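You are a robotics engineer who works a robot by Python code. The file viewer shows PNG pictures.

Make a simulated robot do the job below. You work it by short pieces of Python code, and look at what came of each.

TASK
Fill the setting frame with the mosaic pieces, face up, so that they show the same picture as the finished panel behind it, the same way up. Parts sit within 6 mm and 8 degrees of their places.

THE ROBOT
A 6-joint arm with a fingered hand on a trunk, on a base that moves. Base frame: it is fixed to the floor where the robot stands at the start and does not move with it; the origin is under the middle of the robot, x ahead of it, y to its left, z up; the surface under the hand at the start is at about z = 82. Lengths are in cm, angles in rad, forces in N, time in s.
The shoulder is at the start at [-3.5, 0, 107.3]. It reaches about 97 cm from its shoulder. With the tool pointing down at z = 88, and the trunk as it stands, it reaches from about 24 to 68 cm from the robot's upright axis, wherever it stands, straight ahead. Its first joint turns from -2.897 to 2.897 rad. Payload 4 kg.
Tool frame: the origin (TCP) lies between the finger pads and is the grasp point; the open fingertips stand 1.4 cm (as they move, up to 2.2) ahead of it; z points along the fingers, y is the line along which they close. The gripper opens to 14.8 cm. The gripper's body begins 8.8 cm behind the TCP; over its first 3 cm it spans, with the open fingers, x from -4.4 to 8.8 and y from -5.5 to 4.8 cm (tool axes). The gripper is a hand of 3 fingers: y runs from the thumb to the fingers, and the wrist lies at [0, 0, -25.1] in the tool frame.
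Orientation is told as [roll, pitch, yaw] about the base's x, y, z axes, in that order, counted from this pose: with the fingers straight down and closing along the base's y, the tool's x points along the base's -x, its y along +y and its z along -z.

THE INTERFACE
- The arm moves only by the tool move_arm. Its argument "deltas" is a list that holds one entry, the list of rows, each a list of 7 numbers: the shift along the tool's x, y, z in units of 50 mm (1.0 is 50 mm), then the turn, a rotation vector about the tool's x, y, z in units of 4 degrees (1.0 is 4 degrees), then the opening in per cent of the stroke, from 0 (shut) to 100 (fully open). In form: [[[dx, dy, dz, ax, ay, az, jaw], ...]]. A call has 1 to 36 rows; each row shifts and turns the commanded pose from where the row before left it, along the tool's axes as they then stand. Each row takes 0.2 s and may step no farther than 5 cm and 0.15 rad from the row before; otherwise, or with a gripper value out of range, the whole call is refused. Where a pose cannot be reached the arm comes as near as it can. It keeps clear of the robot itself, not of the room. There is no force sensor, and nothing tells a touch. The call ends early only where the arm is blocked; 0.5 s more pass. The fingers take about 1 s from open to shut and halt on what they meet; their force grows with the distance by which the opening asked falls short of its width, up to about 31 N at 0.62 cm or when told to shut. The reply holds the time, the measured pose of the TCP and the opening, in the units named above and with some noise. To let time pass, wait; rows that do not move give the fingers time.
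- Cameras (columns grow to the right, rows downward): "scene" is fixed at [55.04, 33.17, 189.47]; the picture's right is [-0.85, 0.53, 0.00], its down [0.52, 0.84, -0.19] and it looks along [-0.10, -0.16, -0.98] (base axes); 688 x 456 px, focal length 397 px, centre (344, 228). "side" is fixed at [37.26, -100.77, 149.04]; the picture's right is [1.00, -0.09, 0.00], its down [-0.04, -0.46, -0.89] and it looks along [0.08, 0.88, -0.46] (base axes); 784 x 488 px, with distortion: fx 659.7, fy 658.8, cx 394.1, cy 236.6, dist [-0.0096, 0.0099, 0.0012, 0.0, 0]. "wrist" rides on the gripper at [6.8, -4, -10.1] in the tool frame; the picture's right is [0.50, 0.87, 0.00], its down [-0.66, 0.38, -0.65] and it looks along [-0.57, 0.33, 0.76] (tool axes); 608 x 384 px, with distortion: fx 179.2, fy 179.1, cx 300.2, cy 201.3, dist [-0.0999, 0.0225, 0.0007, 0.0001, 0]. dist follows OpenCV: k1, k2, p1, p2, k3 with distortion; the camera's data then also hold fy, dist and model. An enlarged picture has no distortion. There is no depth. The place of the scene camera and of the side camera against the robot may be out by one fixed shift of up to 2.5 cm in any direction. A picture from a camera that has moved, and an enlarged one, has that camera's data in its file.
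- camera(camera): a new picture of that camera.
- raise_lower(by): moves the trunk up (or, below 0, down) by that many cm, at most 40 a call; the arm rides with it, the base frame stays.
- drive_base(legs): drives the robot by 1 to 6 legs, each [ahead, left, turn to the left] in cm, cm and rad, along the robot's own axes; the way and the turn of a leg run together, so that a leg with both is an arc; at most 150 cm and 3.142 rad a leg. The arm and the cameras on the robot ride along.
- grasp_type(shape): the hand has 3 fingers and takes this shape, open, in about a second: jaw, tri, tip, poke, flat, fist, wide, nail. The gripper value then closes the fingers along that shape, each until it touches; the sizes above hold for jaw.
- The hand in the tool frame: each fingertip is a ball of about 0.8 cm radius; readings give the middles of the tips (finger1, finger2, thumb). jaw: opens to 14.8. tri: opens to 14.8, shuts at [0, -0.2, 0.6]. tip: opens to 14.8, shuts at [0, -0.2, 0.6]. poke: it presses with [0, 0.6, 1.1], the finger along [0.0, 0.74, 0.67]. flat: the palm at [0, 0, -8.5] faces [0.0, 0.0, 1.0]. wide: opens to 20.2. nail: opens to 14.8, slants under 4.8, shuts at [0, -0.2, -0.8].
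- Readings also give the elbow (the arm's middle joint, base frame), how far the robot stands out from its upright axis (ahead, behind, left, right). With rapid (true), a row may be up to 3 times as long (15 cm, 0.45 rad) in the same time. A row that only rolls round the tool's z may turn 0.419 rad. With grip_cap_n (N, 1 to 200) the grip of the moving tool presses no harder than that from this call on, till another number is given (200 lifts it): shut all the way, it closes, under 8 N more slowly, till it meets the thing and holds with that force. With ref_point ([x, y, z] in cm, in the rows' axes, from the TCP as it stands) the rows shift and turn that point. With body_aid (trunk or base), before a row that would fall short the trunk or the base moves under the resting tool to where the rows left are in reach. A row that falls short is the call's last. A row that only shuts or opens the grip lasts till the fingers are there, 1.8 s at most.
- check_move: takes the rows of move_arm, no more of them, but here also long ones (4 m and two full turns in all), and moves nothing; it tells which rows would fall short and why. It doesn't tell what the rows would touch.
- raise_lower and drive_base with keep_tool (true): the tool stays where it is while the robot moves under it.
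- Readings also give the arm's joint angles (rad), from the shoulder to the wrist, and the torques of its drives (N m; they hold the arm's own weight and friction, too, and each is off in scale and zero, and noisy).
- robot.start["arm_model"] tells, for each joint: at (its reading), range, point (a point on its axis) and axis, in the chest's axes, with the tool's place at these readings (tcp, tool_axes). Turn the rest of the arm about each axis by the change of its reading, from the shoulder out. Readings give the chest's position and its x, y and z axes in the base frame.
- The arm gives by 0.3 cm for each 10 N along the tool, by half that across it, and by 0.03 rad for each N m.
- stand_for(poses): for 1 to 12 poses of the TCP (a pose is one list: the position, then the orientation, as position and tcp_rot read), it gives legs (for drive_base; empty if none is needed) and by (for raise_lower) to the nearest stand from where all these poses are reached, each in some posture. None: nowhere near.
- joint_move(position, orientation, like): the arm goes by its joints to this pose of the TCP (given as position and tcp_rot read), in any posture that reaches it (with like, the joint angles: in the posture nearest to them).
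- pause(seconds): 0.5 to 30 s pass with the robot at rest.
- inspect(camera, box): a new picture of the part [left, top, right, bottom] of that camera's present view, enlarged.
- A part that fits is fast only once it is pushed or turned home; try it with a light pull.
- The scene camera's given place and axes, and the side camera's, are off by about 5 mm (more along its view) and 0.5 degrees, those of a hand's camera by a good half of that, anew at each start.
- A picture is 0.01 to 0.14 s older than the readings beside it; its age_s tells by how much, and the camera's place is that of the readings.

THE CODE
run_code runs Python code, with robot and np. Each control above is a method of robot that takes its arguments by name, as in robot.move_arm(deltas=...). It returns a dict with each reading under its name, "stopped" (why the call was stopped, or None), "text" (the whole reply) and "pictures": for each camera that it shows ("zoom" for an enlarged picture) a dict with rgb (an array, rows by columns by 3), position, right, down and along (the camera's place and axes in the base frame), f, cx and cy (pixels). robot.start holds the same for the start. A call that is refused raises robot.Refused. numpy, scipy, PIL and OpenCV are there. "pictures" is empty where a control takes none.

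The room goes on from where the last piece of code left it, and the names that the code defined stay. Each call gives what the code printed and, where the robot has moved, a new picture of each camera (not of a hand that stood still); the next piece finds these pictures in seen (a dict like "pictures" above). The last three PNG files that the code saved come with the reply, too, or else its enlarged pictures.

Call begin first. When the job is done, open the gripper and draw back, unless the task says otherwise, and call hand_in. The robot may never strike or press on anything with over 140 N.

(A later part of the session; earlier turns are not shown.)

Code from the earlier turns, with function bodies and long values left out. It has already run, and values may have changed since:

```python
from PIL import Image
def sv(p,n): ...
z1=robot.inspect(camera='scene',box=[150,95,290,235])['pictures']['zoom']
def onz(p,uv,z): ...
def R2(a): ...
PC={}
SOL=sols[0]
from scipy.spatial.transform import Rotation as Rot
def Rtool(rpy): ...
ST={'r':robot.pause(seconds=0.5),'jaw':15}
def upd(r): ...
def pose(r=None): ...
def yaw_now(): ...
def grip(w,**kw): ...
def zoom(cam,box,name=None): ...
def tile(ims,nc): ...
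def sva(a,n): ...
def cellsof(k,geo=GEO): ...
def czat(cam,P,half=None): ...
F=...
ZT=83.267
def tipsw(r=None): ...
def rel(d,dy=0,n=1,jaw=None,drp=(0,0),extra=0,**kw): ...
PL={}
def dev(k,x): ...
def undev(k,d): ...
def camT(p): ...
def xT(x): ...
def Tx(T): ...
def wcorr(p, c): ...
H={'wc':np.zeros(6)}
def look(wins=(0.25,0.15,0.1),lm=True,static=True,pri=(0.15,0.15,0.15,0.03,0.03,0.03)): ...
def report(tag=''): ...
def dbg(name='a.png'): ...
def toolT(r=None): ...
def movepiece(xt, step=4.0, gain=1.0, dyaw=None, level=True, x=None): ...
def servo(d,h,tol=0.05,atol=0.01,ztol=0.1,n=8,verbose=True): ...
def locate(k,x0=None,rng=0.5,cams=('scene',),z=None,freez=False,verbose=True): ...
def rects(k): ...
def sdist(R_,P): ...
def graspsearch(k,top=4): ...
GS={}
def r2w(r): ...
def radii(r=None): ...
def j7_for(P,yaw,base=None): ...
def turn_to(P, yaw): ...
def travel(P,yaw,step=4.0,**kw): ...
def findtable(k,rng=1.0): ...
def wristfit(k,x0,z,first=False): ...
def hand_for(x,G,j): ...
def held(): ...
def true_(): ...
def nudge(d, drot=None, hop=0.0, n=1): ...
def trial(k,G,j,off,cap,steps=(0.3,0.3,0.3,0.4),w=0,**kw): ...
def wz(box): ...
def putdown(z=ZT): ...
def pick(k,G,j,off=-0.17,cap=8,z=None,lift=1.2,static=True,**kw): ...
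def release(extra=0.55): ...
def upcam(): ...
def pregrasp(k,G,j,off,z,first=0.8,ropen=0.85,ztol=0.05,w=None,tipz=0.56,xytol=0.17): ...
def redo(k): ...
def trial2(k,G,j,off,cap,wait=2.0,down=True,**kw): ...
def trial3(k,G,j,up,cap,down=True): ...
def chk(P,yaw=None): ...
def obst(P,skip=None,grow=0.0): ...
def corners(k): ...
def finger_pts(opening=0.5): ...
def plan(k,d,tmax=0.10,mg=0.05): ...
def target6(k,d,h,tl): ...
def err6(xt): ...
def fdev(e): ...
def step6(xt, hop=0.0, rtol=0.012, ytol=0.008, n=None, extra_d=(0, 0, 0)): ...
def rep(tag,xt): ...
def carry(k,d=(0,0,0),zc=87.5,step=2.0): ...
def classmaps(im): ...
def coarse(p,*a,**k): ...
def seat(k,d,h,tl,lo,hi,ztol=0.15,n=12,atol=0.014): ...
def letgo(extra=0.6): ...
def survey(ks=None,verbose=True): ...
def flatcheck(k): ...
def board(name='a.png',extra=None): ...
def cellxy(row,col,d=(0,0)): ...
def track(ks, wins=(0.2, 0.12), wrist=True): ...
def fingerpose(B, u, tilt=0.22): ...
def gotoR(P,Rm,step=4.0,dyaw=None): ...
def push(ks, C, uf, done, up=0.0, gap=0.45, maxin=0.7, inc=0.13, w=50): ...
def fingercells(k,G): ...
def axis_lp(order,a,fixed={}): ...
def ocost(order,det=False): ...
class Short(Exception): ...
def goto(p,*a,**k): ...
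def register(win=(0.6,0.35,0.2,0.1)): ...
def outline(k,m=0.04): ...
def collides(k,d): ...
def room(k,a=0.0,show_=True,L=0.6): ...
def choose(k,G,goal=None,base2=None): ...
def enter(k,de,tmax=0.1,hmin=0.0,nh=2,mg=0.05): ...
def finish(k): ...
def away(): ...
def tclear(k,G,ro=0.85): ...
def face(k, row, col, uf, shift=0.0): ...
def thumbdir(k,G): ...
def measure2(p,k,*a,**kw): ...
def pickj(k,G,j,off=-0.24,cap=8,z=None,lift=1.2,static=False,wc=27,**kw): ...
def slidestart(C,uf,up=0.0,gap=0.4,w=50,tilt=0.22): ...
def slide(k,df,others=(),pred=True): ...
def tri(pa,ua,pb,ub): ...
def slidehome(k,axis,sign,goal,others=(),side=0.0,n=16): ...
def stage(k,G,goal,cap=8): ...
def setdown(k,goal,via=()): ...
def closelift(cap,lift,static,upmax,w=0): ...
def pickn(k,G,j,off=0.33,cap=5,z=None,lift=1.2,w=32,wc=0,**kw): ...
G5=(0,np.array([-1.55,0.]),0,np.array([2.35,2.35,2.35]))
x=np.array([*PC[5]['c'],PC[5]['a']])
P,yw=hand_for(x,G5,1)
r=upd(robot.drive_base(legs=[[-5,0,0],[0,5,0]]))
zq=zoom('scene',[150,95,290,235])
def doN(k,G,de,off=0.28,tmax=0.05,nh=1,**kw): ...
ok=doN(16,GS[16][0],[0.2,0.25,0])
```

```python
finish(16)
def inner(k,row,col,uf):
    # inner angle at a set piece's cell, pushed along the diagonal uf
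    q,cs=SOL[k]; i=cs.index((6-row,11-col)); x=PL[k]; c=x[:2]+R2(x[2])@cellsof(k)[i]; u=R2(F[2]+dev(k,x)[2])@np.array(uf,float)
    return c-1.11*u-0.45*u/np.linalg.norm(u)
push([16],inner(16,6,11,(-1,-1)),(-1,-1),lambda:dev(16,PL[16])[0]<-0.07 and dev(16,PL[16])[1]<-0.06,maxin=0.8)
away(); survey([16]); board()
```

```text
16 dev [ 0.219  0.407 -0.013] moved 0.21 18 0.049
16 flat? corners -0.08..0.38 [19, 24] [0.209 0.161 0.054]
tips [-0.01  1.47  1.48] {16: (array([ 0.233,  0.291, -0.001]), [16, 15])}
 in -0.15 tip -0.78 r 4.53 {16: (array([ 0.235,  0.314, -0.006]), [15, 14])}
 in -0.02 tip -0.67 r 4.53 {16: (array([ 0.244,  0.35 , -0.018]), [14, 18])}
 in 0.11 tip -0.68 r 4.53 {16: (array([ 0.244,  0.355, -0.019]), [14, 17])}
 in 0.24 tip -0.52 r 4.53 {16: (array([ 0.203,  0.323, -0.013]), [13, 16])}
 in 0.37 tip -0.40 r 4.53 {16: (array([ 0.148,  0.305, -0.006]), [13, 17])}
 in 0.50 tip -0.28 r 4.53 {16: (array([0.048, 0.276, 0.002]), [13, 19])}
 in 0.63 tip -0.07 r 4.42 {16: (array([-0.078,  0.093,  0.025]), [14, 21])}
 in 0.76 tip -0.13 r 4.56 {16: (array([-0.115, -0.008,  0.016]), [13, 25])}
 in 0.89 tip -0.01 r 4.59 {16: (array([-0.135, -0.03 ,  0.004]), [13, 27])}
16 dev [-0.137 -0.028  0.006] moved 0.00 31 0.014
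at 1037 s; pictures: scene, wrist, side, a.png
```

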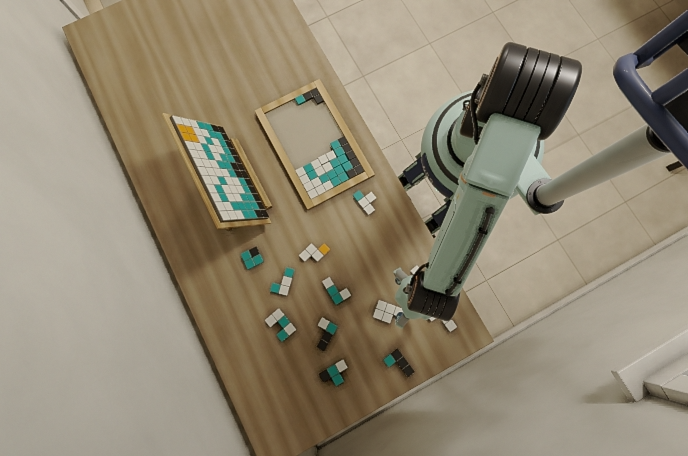

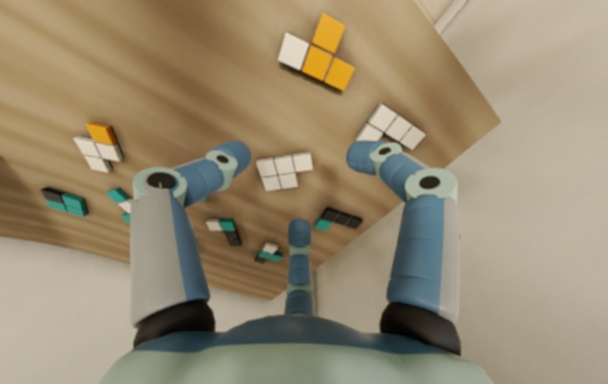

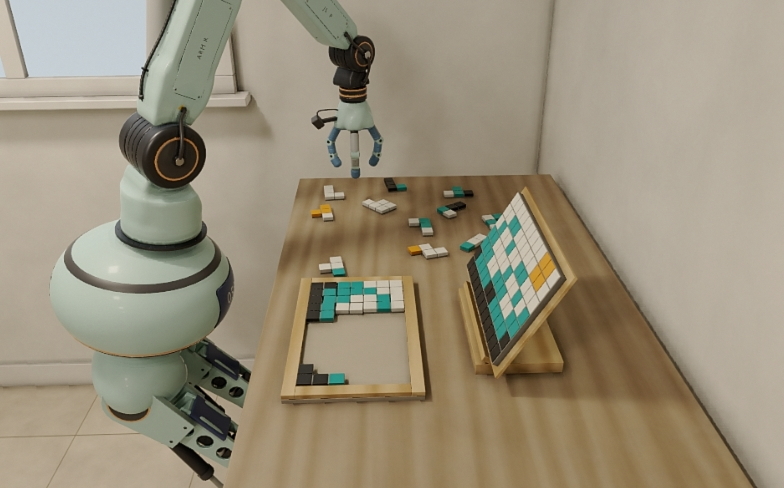

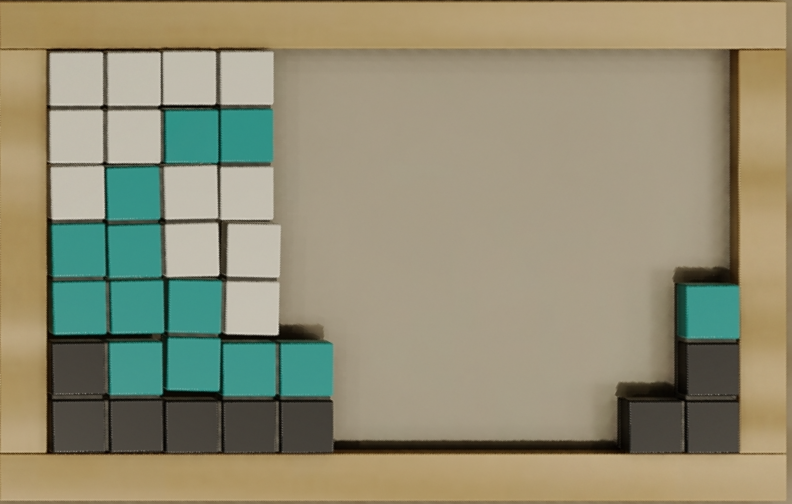

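```python
G9=GS[9][2]; print(G9); room(9)
ok=doN(9,G9,[0.2,0.35,0],w=34)
```

```text
(np.float64(1.328264462809919), array([0. , 0.2]), 30, array([2.2 , 2.2 , 2.68]), array([0., 0., 0.]), array([False, False, False]), array([1.24, 1.24, 1.67]))
9 room x -0.05..0.60  y -0.10..0.60 best 0.2 0.15
j 2 (2, -0.04, 3.08, -1.02, 0.79) clear (1.0, 10)
pre 9 [66.829 45.999 -0.038 83.166] err [-0.074 -0.115 -0.055] radii [3.299 3.343 3.371]
held [66.977 45.8   84.303  0.068  0.011 -0.013] up [0.238 0.321 0.428] r [2.009 2.257 2.38 ] slip [-0.021 -0.037 -0.088  0.067  0.006 -0.002] [(41, 0.005)]
pick failed
at 1053 s; pictures: scene, wrist, side, a.png
```

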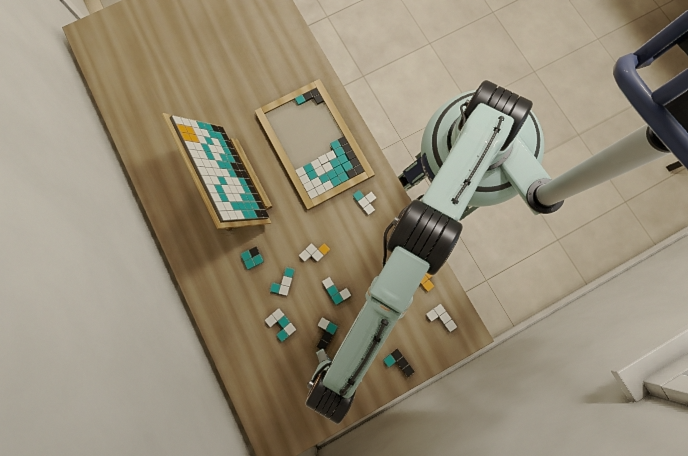

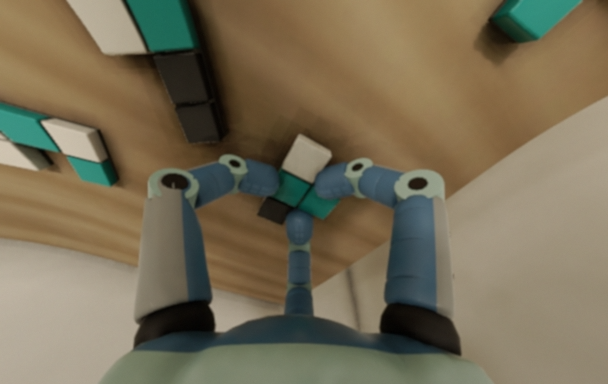

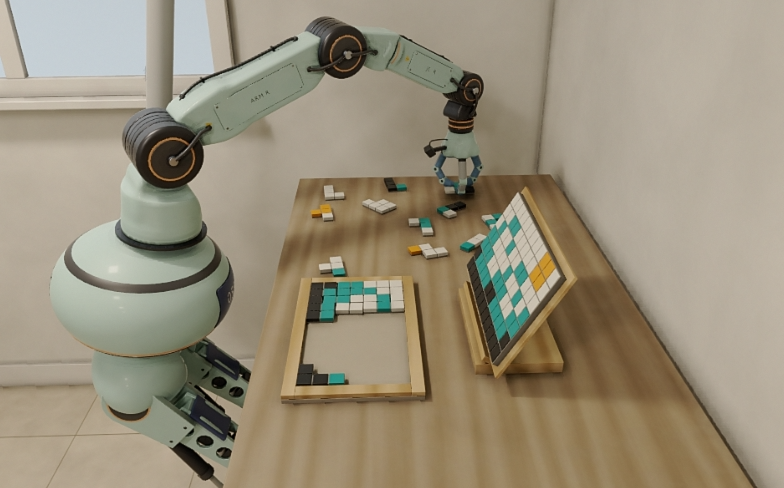

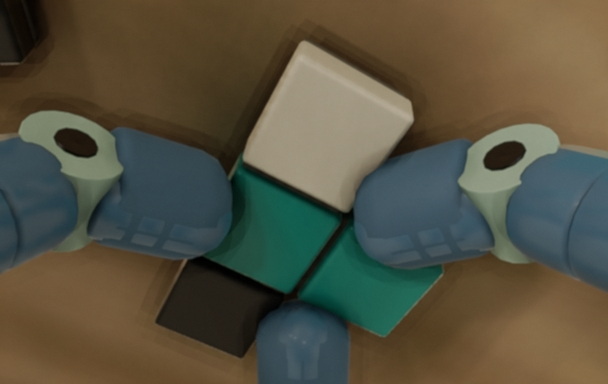

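```python
putdown(ZT+0.05); redo(9); j=2
if pickn(9,G9,j,off=0.12,w=34):
    carry(9,[0.2,0.35,0]); h,tl=enter(9,[0.2,0.35,0],tmax=0.05,nh=1); dbg()
```

```text
pre 5 [66.901 46.132 -0.021 83.247] err [ 0.103 -0.029  0.055] radii [3.385 3.375 3.352]
held [66.908 46.058 84.208  0.043 -0.004 -0.027] up [0.127 0.151 0.199] r [2.156 2.043 2.401] slip [-0.01  -0.049 -0.031  0.032 -0.011  0.009] [(40, 0.005)]
over dev [0.047 0.436 0.   ] h 1.77 (1.74..1.81) tilt [ 0.003 -0.014] slip [ 0.   -0.    0.01] c [-0.05  0.11 -0.03] [(37, 0.006), (25, 0.008), (18, 0.007), (0, 0), (4, 0.049)]
 up [0.238 0.201 0.346] joints [0.939, 0.459, 0.0, 2.0, 0.307, 0.67, 0.44]
plan h 0.53 slope [-0.042 -0.028] corners 0.34..0.69
hover err [ 0.041 -0.03   0.011 -0.001] tilt [0.013 0.01 ] slip [-0.01  0.   -0.02 -0.01 -0.    0.  ] r [2.03 2.04 2.39] [(29, 0.011), (25, 0.031), (16, 0.019), (5, 0.037), (8, 0.028)]
hover err [-0.035  0.048  0.057 -0.009] tilt [-0.01 -0.01] slip [ 0.01  0.    0.02  0.01  0.01 -0.  ] r [2.03 2.04 2.39] [(32, 0.005), (21, 0.017), (15, 0.02), (0, 0), (3, 0.03)]
down err [ 0.117 -0.03  -0.045  0.003] tilt [0.019 0.007] slip [ 0.02 -0.05  0.03  0.03  0.01  0.  ] r [2.03 2.04 2.48] [(29, 0.005), (27, 0.01), (10, 0.013), (0, 0), (5, 0.046)]
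at 1078 s; pictures: scene, wrist, side, a.png
```

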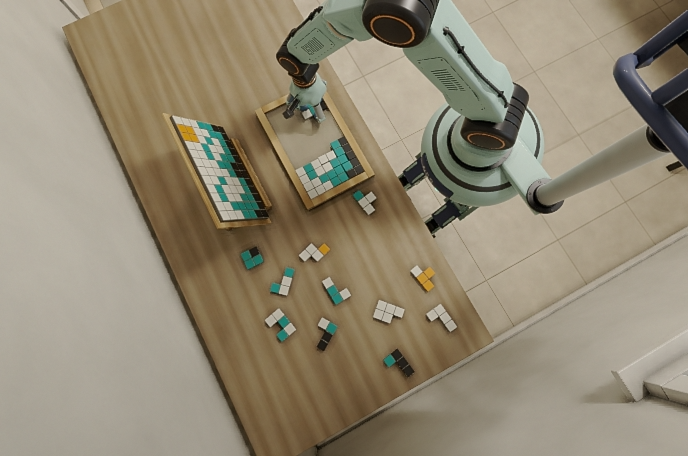

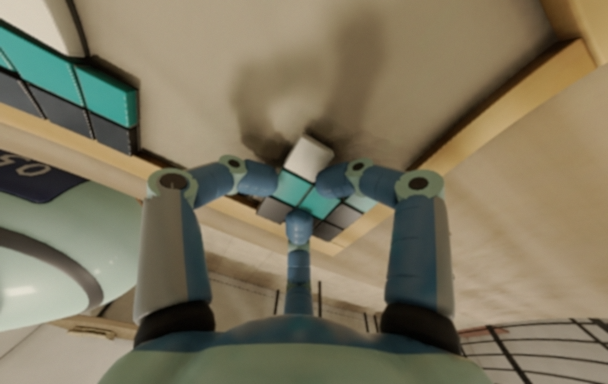

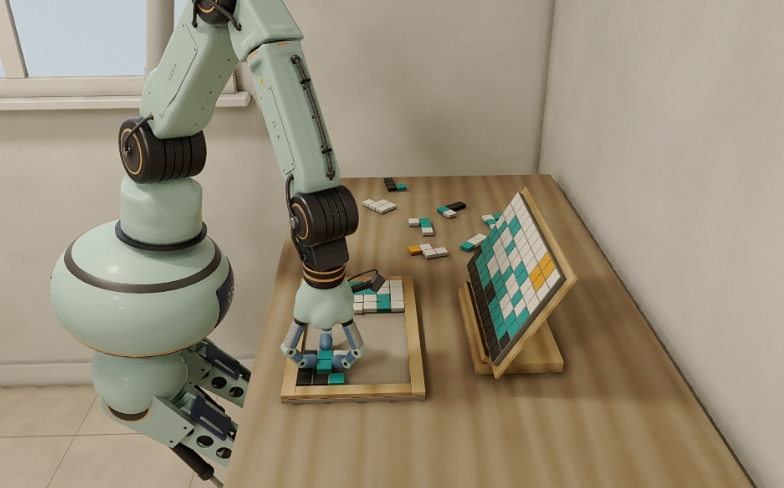

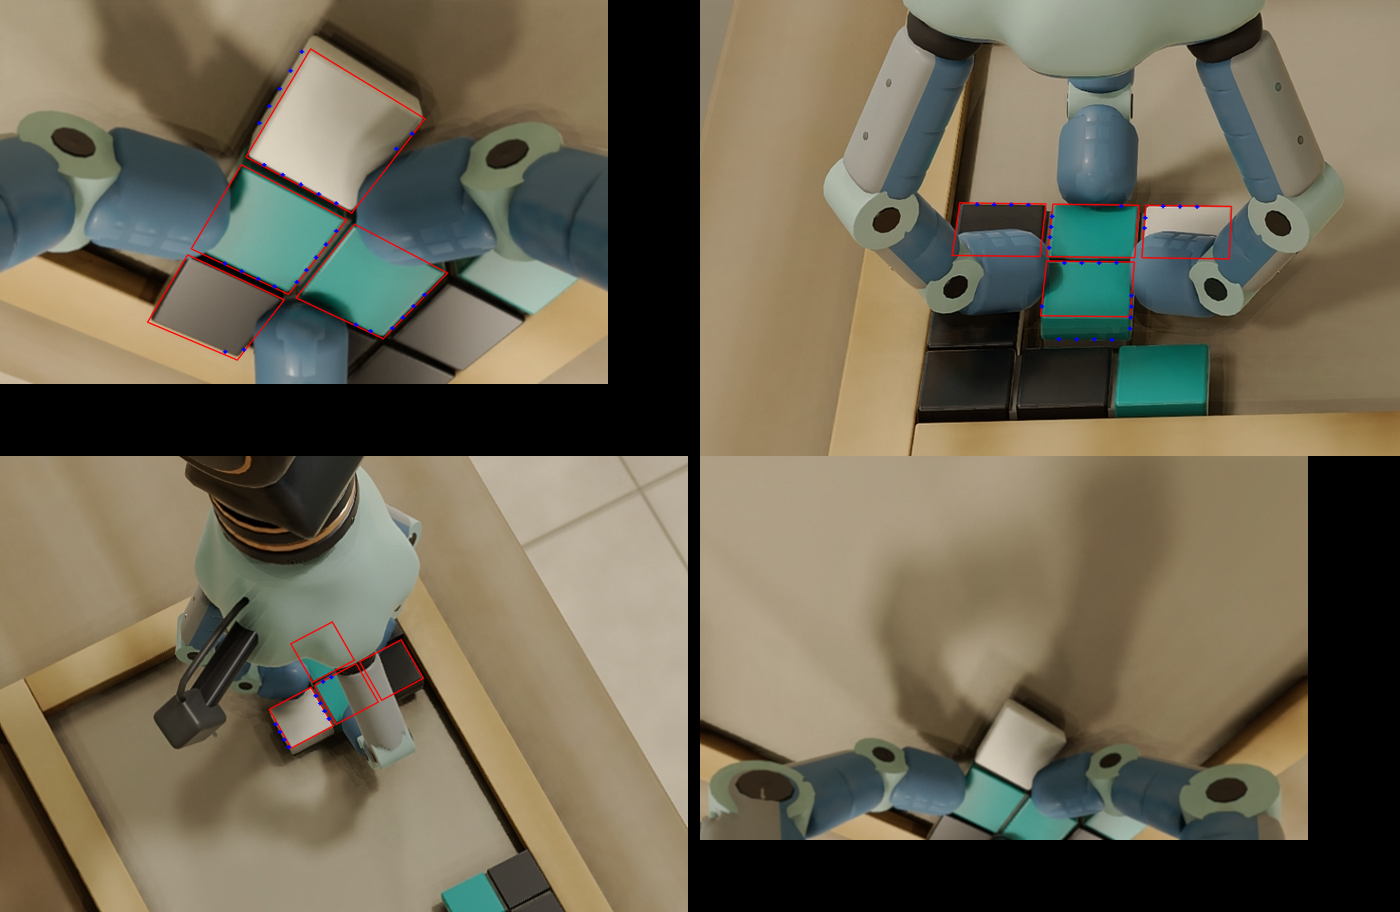

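```python
finish(9)
x9=PL[9]; stem=x9[:2]+R2(x9[2])@cellsof(9)[SOL[9][1].index((2,2))]; sy=(R2(F[2]).T@(stem-cellxy(4,9))); print('stem',sy,dev(9,x9))
findtable(5); de=[sy[0]+3.1,sy[1],0]; j,o=choose(5,G5,goal=undev(5,de)); print(j,o,tclear(5,G5))
if pickj(5,G5,j,ropen=0.9,wc=19):
    carry(5,de); h,tl=enter(5,de,tmax=0.05,nh=1); dbg('b.png')
```

```text
9 dev [ 0.251  0.359 -0.01 ] moved 0.09 40 0.023
16 dev [-0.136 -0.032  0.003] moved 0.00 28 0.007
9 flat? corners -0.04..0.05 [40, 43] [ 0.263  0.367 -0.006]
stem [0.256 0.335] [ 0.251  0.359 -0.01 ]
2 [(0, 1.72, -1.63, -3.06, -0.65), (1, -2.47, 0.46, 1.13, -2.74), (2, -0.37, 2.56, -0.96, 1.45)] (1.75, 8)
pre 4 [72.112 28.499  0.151 83.225] err [ 0.068 -0.015 -0.022] radii [3.308 3.394 3.43 ]
held [72.375 28.513 84.261 -0.015  0.053  0.171] up [-0.079 -0.1   -0.212] r [1.878 2.438 2.14 ] slip [ 0.013  0.022 -0.088 -0.01   0.054  0.011] [(55, 0.013)]
over dev [3.511 0.414 0.   ] h 1.97 (1.85..2.11) tilt [0.032 0.046] slip [-0.03  0.   -0.02] c [0.04 0.01 0.05] [(1, 0.001), (0, 0), (3, 0.005), (22, 0.005), (57, 0.011)]
 up [-0.27   0.015 -0.27 ] joints [0.723, 0.532, 0.0, 1.758, 0.042, 0.81, 1.428]
plan h 0.10 slope [ 0.015 -0.001] corners 0.06..0.13
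hover err [-0.203 -0.159  0.203 -0.011] tilt [-0.017  0.003] slip [-0.12  0.01  0.12 -0.01  0.   -0.01] r [2.13 2.21 2.16] [(1, 0.002), (0, 0), (0, 0), (19, 0.005), (57, 0.011)]
hover err [-0.028 -0.051  0.228 -0.055] tilt [-0.02  -0.006] slip [ 0.1  -0.    0.11 -0.02 -0.   -0.05] r [2.13 2.21 2.16] [(1, 0.002), (0, 0), (2, 0.01), (21, 0.005), (58, 0.009)]
down err [ 0.023 -0.048  0.209 -0.007] tilt [0.005 0.   ] slip [-0.01 -0.1   0.04  0.   -0.   -0.  ] r [2.13 2.21 2.16] [(0, 0), (0, 0), (1, 0.004), (19, 0.007), (59, 0.012)]
at 1107 s; pictures: scene, wrist, side, a.png, b.png
```

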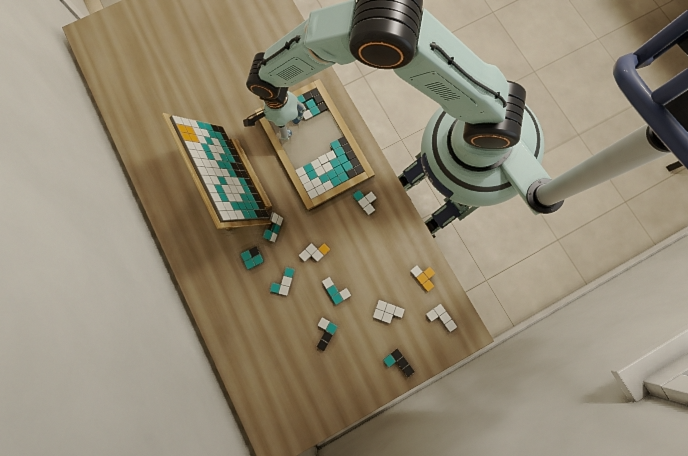

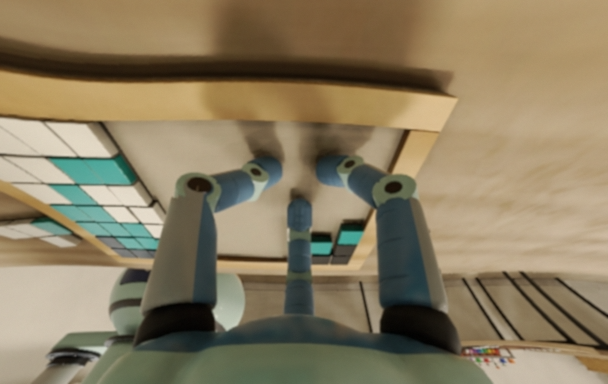

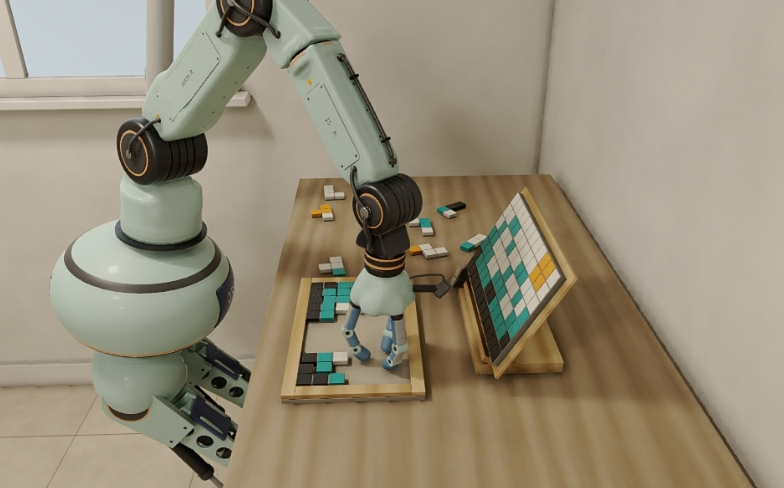

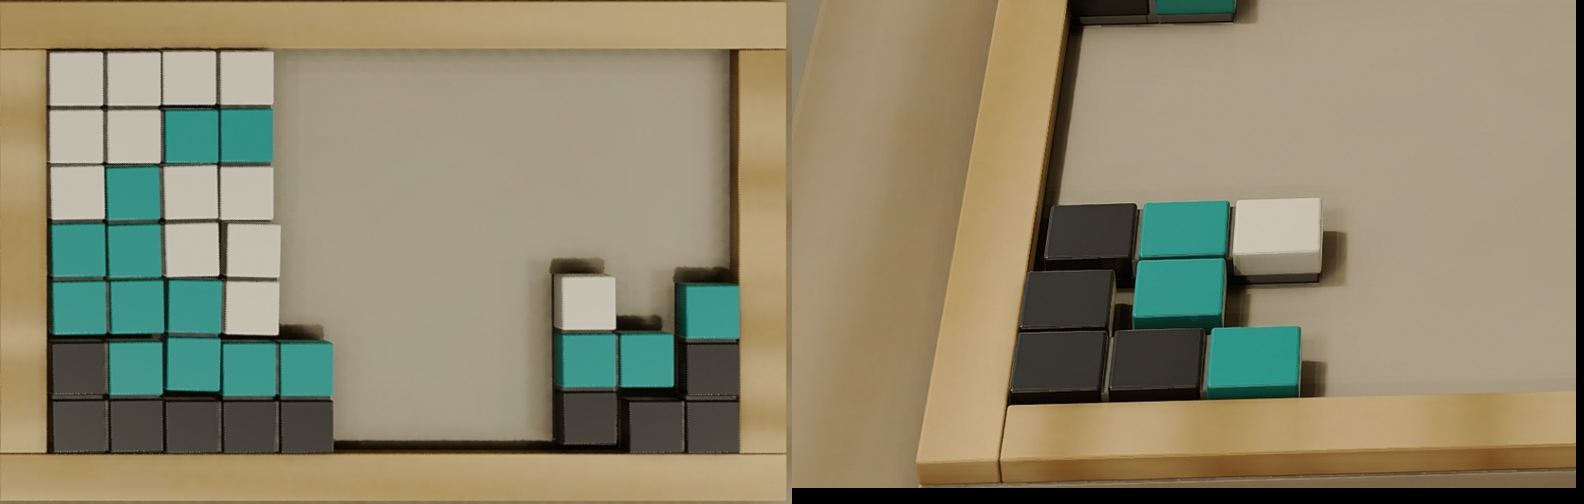

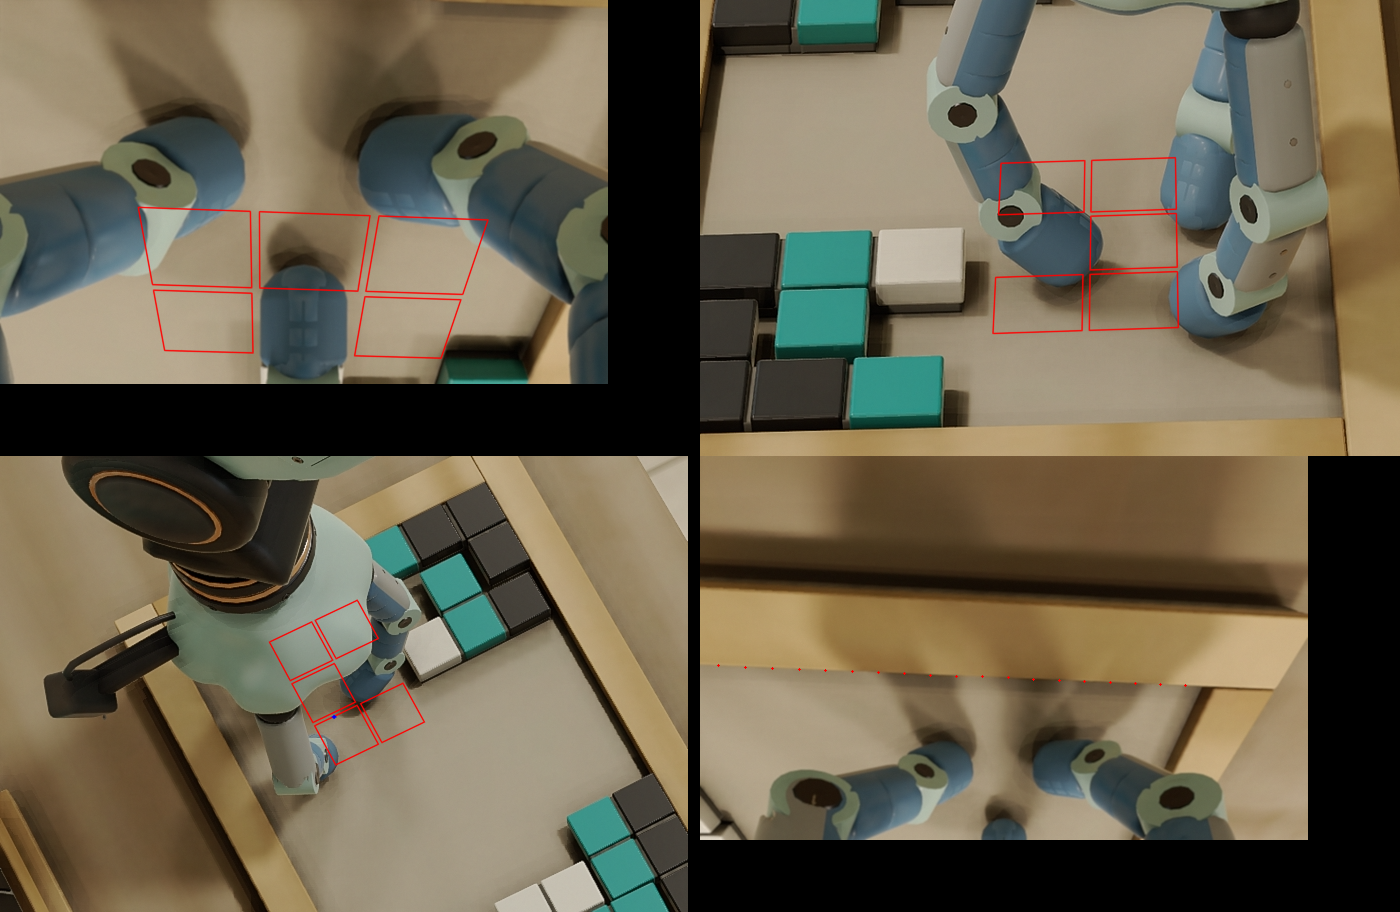

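```python
rel([0,0,5],n=3); goto([40,0,92],yaw_now()); away()
zq=zoom('scene',[150,95,290,235]); sva(tile([zq['rgb'],np.abs(zq['rgb'].astype(int)-z1['rgb']).clip(0,80)*3],2),'a.png')
pa=czat('scene',[60,7,83],40); pb=czat('side',[59,7,84],50); sv(pa,'b.png'); sv(pb,'c.png'); survey(verbose=True)
```

```text
20 dev [0.041 0.2   0.   ] moved 0.00 40 0.009
15 dev [-0.001  0.108 -0.003] moved 0.00 52 0.014
11 dev [0.057 0.112 0.022] moved 0.00 36 0.009
6 dev [0.052 0.027 0.011] moved 0.00 45 0.023
12 dev [-0.138  0.034  0.004] moved 0.00 20 0.005
1 dev [ 0.063 -0.028 -0.027] moved 0.00 42 0.023
3 dev [-0.146  0.112 -0.001] moved 0.00 40 0.005
16 dev [-0.136 -0.032  0.003] moved 0.00 28 0.008
9 dev [ 0.251  0.358 -0.01 ] moved 0.00 39 0.025
at 1112 s; pictures: scene, wrist, side, a.png, b.png, c.png
```

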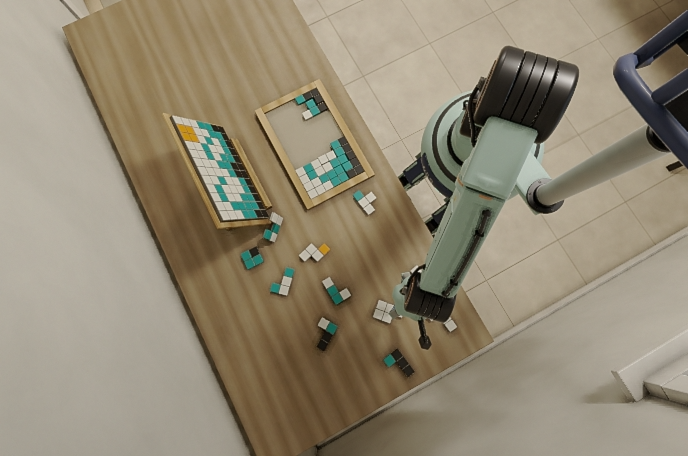

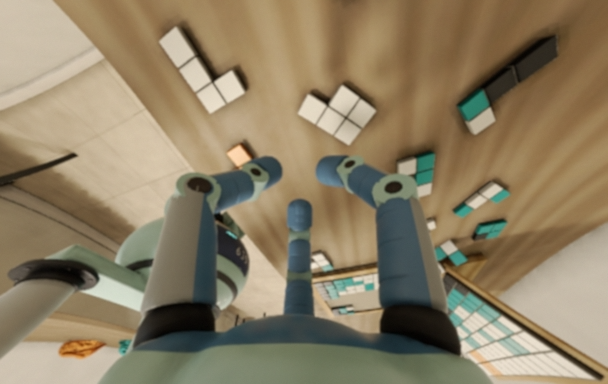

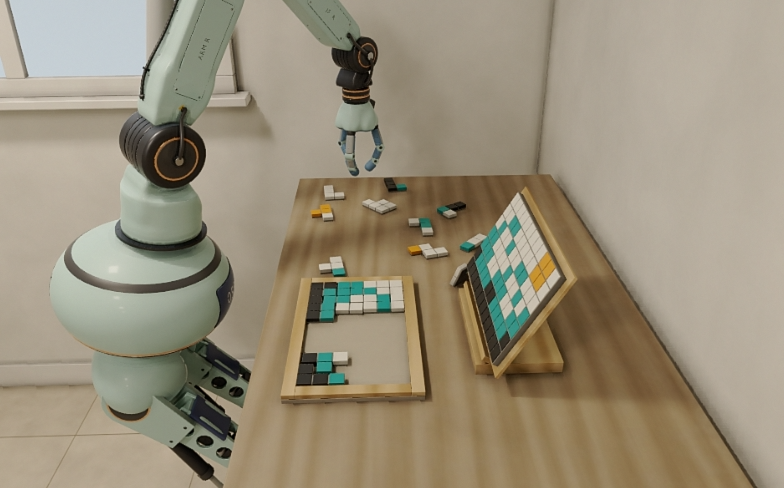

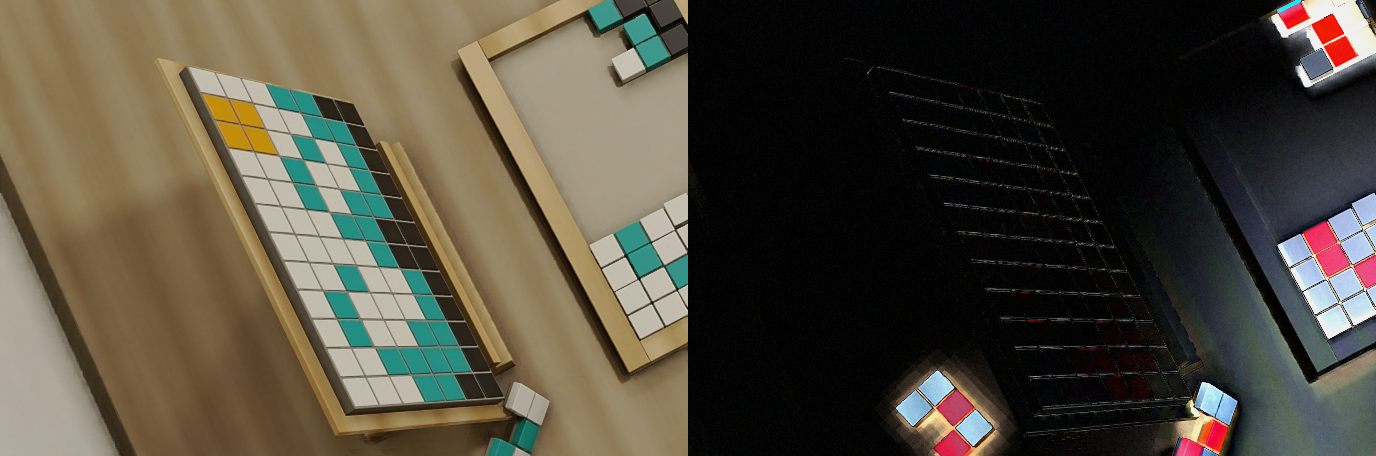

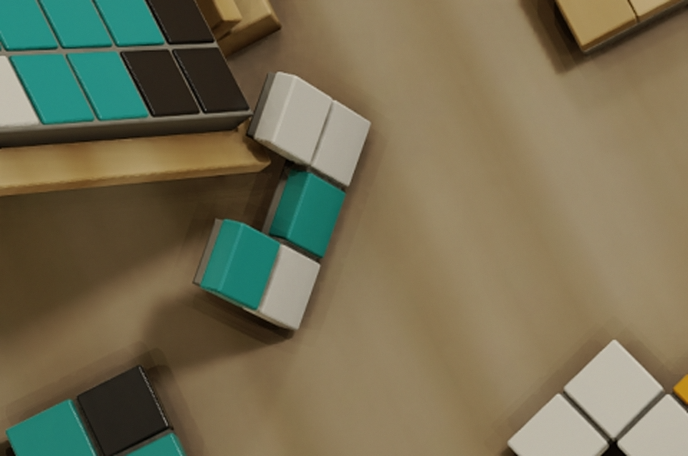

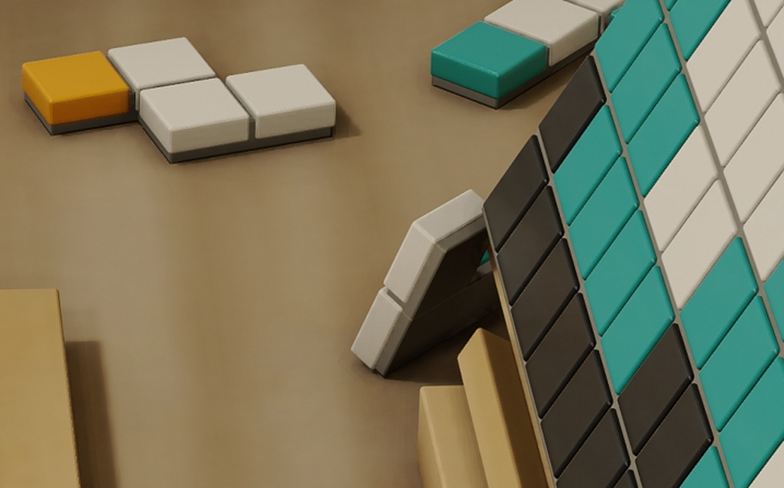

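```python
for nm,ua,ub in (('back top right',(370,123),(351,349)),('arm top right',(290,75),(417,221)),('arm top inner',(268,142),(470,190)),('panel corner',(251,112),(484,206)),('foot',(281,28),(421,387)),('ledge',(238,22),(458,355))):
    print(nm,tri(pa,ua,pb,ub))
print('back top left',onz(pa,[(297,329)],82.9),'13',PC[13]['c'],(corners(13)@R2(PC[13]['a']).T+PC[13]['c']).round(1).tolist())
```

```text
back top right [57.688  4.508 82.62 ]
arm top right [58.896  3.104 86.898]
arm top inner [60.471  4.549 86.825]
panel corner [60.516  3.497 86.981]
foot [58.575  0.701 83.84 ]
ledge [59.447  0.205 84.964]
back top left [[62.933  9.075 82.9  ]] 13 [55.241 17.096] [[51.8, 16.4], [51.3, 18.6], [54.7, 14.6], [54.2, 16.8], [53.6, 19.1], [56.8, 15.1], [56.3, 17.4], [55.8, 19.6], [59.2, 15.6], [58.7, 17.8]]
at 1112 s; pictures: none, as the robot has not moved
```

```python
grip(100); u=np.array([0,1.]); Rm=Rot.from_rotvec(np.cross([0,1,0],[0,0,1])*0.18).as_matrix()@Rtool([0,0,0]); t=np.array(ST['r']['fingertips'])[2]
B=np.array([57.3,2.3,83.3]); P=B-Rm@t; print(P)
travel([48,16,92],0); gotoR(P+[-3,0,7],Rm,step=2); gotoR(P+[-2.5,0,1.5],Rm,step=1); gotoR(P+[-0.8,0,1.0],Rm,step=0.6); print(tipsw())
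b=tipsw()[2]-B; nudge(-b,n=3); print(tipsw())
def two(name):
    sva(tile([czat('scene',[60,7,83],57)['rgb'],czat('side',[59,7,85],65)['rgb']],2),name)
two('a.png')
for i in range(4): nudge([0,0.6,0],n=2)
print(tipsw()[2]); two('b.png')
```

```text
[57.3   10.257 85.378]
[[49.298 14.836 86.621]
 [63.478 14.8   86.638]
 [56.388  2.68  84.378]]
[[50.288 14.356 85.6  ]
 [64.468 14.319 85.616]
 [57.378  2.204 83.332]]
[57.318  4.52  83.158]
at 1126 s; pictures: scene, wrist, side, a.png, b.png
```

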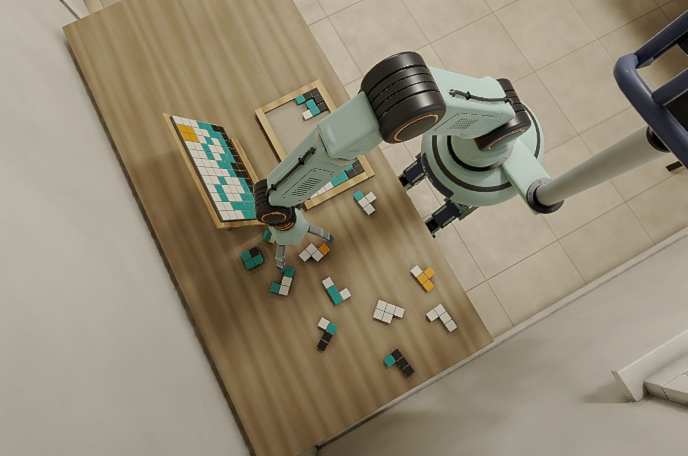

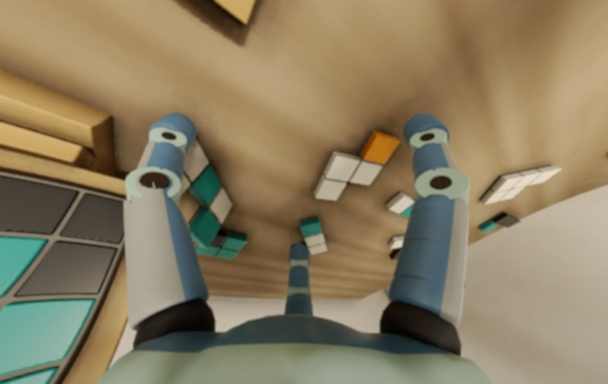

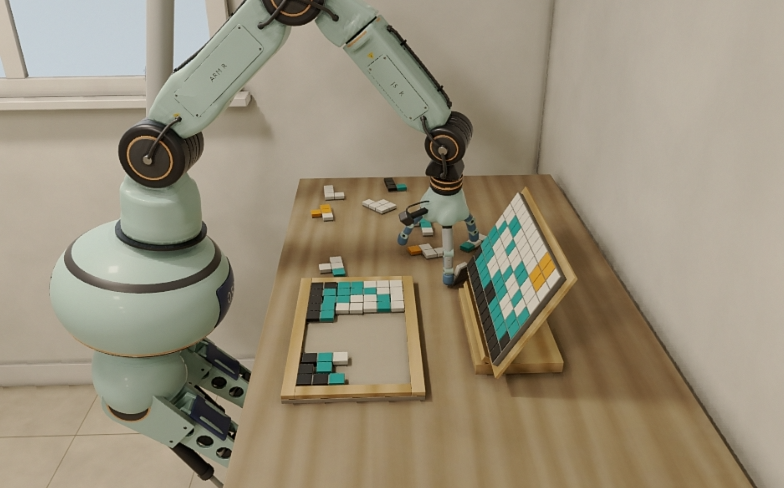

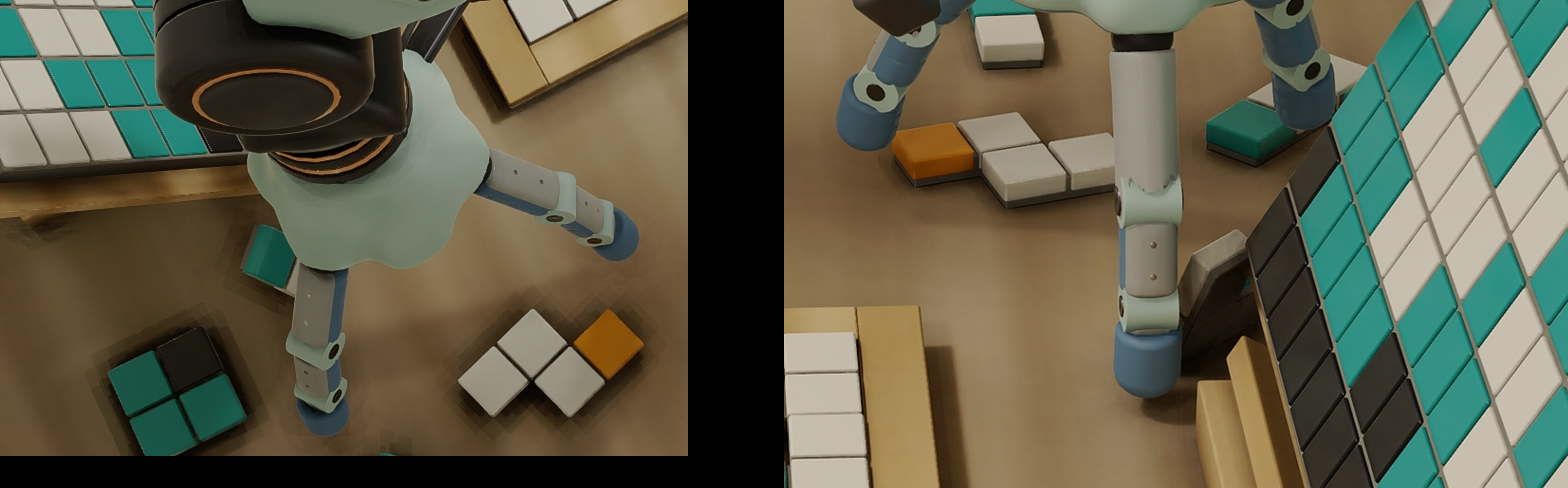

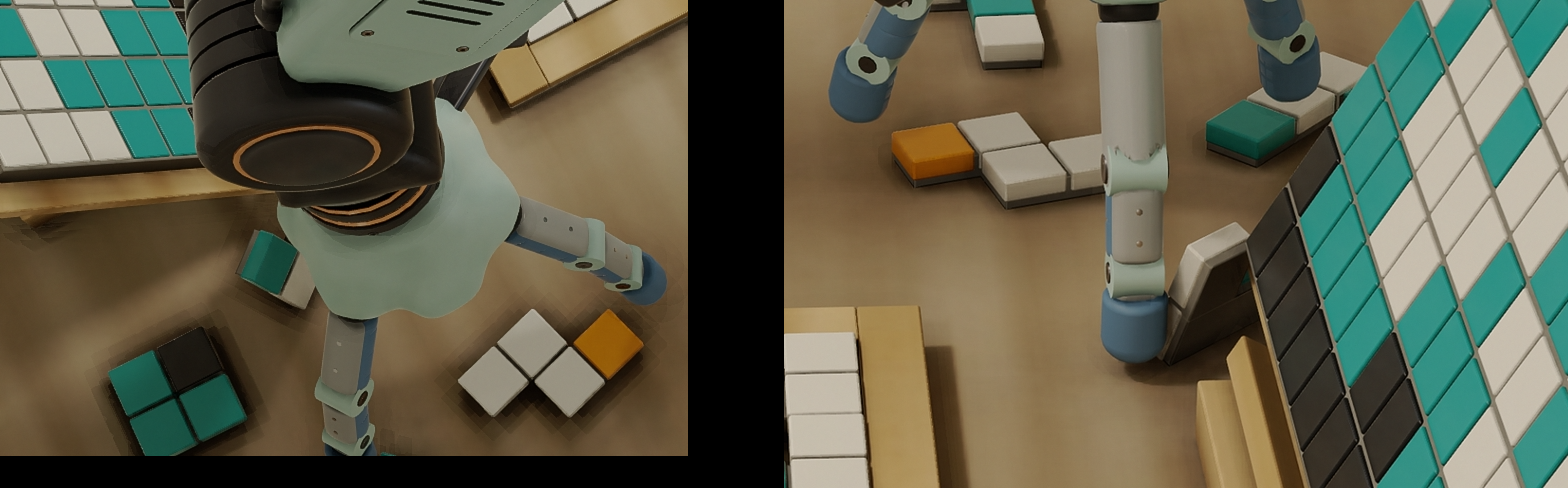

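```python
import inspect as _i
print(pose()); print(tipsw())
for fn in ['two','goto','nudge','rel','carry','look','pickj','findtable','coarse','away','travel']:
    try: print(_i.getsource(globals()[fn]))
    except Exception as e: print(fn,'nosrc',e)
two('a')
```

```text
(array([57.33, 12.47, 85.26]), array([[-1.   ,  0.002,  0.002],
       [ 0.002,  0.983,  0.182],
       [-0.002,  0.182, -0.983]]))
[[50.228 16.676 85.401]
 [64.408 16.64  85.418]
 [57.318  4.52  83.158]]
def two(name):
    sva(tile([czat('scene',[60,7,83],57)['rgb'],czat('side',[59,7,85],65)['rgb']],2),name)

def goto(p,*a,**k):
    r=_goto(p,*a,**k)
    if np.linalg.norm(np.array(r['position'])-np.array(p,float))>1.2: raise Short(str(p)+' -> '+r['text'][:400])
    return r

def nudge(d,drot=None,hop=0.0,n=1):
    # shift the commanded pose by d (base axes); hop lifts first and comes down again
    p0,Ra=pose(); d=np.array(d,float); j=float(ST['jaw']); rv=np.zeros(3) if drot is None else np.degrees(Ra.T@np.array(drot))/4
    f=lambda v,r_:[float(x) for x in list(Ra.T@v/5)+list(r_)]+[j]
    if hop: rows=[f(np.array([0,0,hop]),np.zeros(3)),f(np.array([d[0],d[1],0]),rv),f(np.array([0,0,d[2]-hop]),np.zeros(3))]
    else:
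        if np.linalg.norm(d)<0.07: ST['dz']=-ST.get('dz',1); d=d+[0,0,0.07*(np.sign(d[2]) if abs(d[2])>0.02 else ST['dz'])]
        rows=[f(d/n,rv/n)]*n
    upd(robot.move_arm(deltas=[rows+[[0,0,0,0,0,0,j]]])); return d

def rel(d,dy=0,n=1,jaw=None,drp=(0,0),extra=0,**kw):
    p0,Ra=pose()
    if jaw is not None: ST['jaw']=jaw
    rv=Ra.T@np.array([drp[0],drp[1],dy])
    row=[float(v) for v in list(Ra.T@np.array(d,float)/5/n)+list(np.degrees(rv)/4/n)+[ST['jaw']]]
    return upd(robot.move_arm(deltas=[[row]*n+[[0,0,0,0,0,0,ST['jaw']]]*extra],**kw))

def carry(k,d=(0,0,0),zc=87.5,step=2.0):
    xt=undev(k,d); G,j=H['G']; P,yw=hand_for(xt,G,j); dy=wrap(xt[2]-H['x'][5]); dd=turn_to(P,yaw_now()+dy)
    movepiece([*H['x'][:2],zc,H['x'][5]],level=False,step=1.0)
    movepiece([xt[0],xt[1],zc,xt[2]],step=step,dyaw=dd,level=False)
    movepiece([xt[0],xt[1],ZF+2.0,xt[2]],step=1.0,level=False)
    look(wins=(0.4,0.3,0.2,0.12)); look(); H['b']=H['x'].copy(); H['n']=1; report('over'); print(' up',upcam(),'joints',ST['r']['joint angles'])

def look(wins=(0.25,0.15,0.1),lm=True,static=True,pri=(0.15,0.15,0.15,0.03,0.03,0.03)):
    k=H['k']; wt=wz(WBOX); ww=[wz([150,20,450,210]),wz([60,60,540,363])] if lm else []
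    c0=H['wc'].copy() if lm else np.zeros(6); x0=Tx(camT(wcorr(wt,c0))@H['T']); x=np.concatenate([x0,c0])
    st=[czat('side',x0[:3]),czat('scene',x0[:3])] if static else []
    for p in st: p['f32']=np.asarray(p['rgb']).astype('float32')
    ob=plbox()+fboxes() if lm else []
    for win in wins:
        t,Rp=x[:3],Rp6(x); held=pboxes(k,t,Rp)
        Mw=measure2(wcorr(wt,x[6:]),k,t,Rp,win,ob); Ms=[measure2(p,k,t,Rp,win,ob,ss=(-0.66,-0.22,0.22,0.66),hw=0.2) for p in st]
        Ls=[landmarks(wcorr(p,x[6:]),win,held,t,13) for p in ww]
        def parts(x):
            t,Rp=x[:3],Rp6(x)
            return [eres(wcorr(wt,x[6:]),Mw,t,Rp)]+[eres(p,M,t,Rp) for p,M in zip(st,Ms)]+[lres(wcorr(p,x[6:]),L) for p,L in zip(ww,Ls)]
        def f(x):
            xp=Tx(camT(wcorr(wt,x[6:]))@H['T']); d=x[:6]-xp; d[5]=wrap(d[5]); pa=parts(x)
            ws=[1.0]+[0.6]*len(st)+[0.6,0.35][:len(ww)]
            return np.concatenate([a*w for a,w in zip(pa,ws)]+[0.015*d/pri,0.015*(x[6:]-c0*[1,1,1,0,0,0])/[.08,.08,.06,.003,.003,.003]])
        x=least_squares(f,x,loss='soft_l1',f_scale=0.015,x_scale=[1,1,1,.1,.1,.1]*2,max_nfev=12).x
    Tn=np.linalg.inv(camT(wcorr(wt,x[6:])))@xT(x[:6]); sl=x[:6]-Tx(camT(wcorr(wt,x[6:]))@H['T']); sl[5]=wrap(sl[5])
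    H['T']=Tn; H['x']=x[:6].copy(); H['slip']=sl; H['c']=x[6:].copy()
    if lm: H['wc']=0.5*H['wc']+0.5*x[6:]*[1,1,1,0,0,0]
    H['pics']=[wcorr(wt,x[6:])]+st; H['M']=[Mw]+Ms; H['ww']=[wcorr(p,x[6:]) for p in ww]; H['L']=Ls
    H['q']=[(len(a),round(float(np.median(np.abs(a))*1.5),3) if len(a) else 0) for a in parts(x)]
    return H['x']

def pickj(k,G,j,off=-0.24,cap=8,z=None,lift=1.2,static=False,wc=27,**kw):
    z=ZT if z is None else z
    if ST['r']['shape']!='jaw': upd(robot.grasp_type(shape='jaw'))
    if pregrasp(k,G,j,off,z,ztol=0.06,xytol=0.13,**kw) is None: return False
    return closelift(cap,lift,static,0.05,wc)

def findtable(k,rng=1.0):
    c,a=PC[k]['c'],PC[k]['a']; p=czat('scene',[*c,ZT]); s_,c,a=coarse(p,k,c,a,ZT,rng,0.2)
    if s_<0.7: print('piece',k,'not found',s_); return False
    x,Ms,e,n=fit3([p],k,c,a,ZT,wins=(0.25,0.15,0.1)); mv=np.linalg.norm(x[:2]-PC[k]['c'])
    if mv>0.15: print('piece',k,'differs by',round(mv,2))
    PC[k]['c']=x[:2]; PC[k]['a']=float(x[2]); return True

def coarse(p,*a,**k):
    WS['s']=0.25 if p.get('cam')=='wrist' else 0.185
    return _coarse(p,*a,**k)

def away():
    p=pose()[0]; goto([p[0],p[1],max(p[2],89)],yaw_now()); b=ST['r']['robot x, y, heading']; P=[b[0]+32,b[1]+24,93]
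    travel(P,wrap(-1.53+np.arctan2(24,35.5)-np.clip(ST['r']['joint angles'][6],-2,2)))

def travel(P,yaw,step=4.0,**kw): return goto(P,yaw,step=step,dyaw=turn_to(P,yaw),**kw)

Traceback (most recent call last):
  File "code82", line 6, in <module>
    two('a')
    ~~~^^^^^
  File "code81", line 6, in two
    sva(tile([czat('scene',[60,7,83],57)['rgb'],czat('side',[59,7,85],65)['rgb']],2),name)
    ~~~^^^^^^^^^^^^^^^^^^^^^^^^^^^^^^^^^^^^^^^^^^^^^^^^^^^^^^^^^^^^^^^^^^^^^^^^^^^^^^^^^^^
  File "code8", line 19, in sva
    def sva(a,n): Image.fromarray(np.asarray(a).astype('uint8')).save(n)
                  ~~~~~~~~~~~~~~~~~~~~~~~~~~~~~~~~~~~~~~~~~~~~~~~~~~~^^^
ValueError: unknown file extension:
at 1126 s; pictures: 2635_zoom.png, 2636_zoom.png
```

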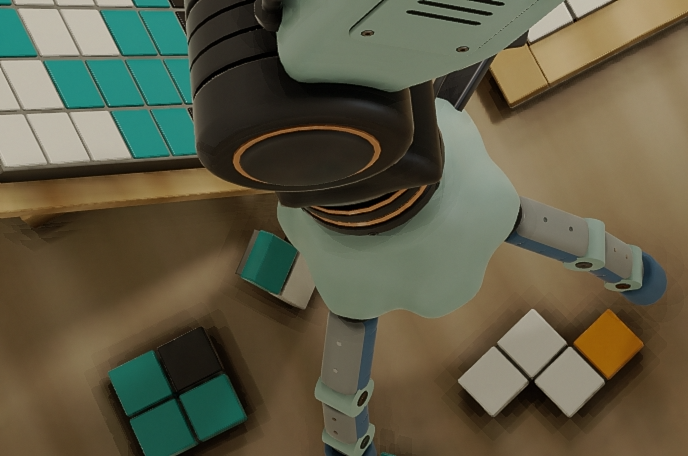

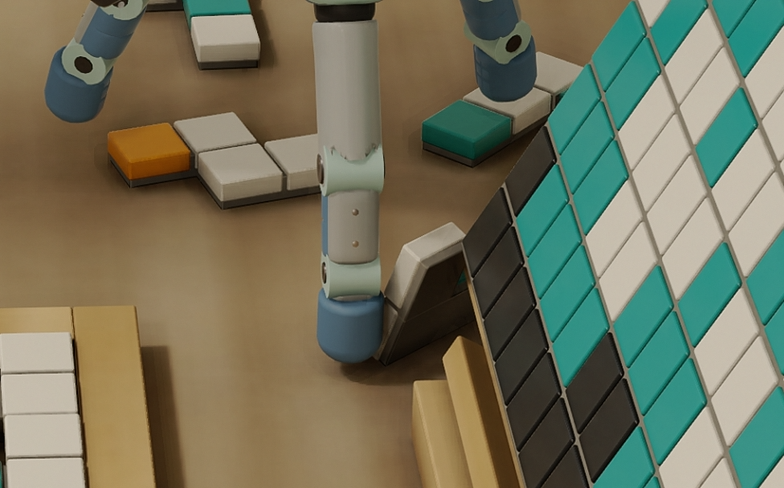

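```python
p=robot.camera(camera='wrist')['pictures']['wrist']
sva(np.asarray(Image.fromarray(p['rgb']).resize((1216,768))),'a.png')
q=czat('side',[59,6,84.5],33); sva(q['rgb'],'b.png')
```

```text
at 1126 s; pictures: a.png, b.png
```

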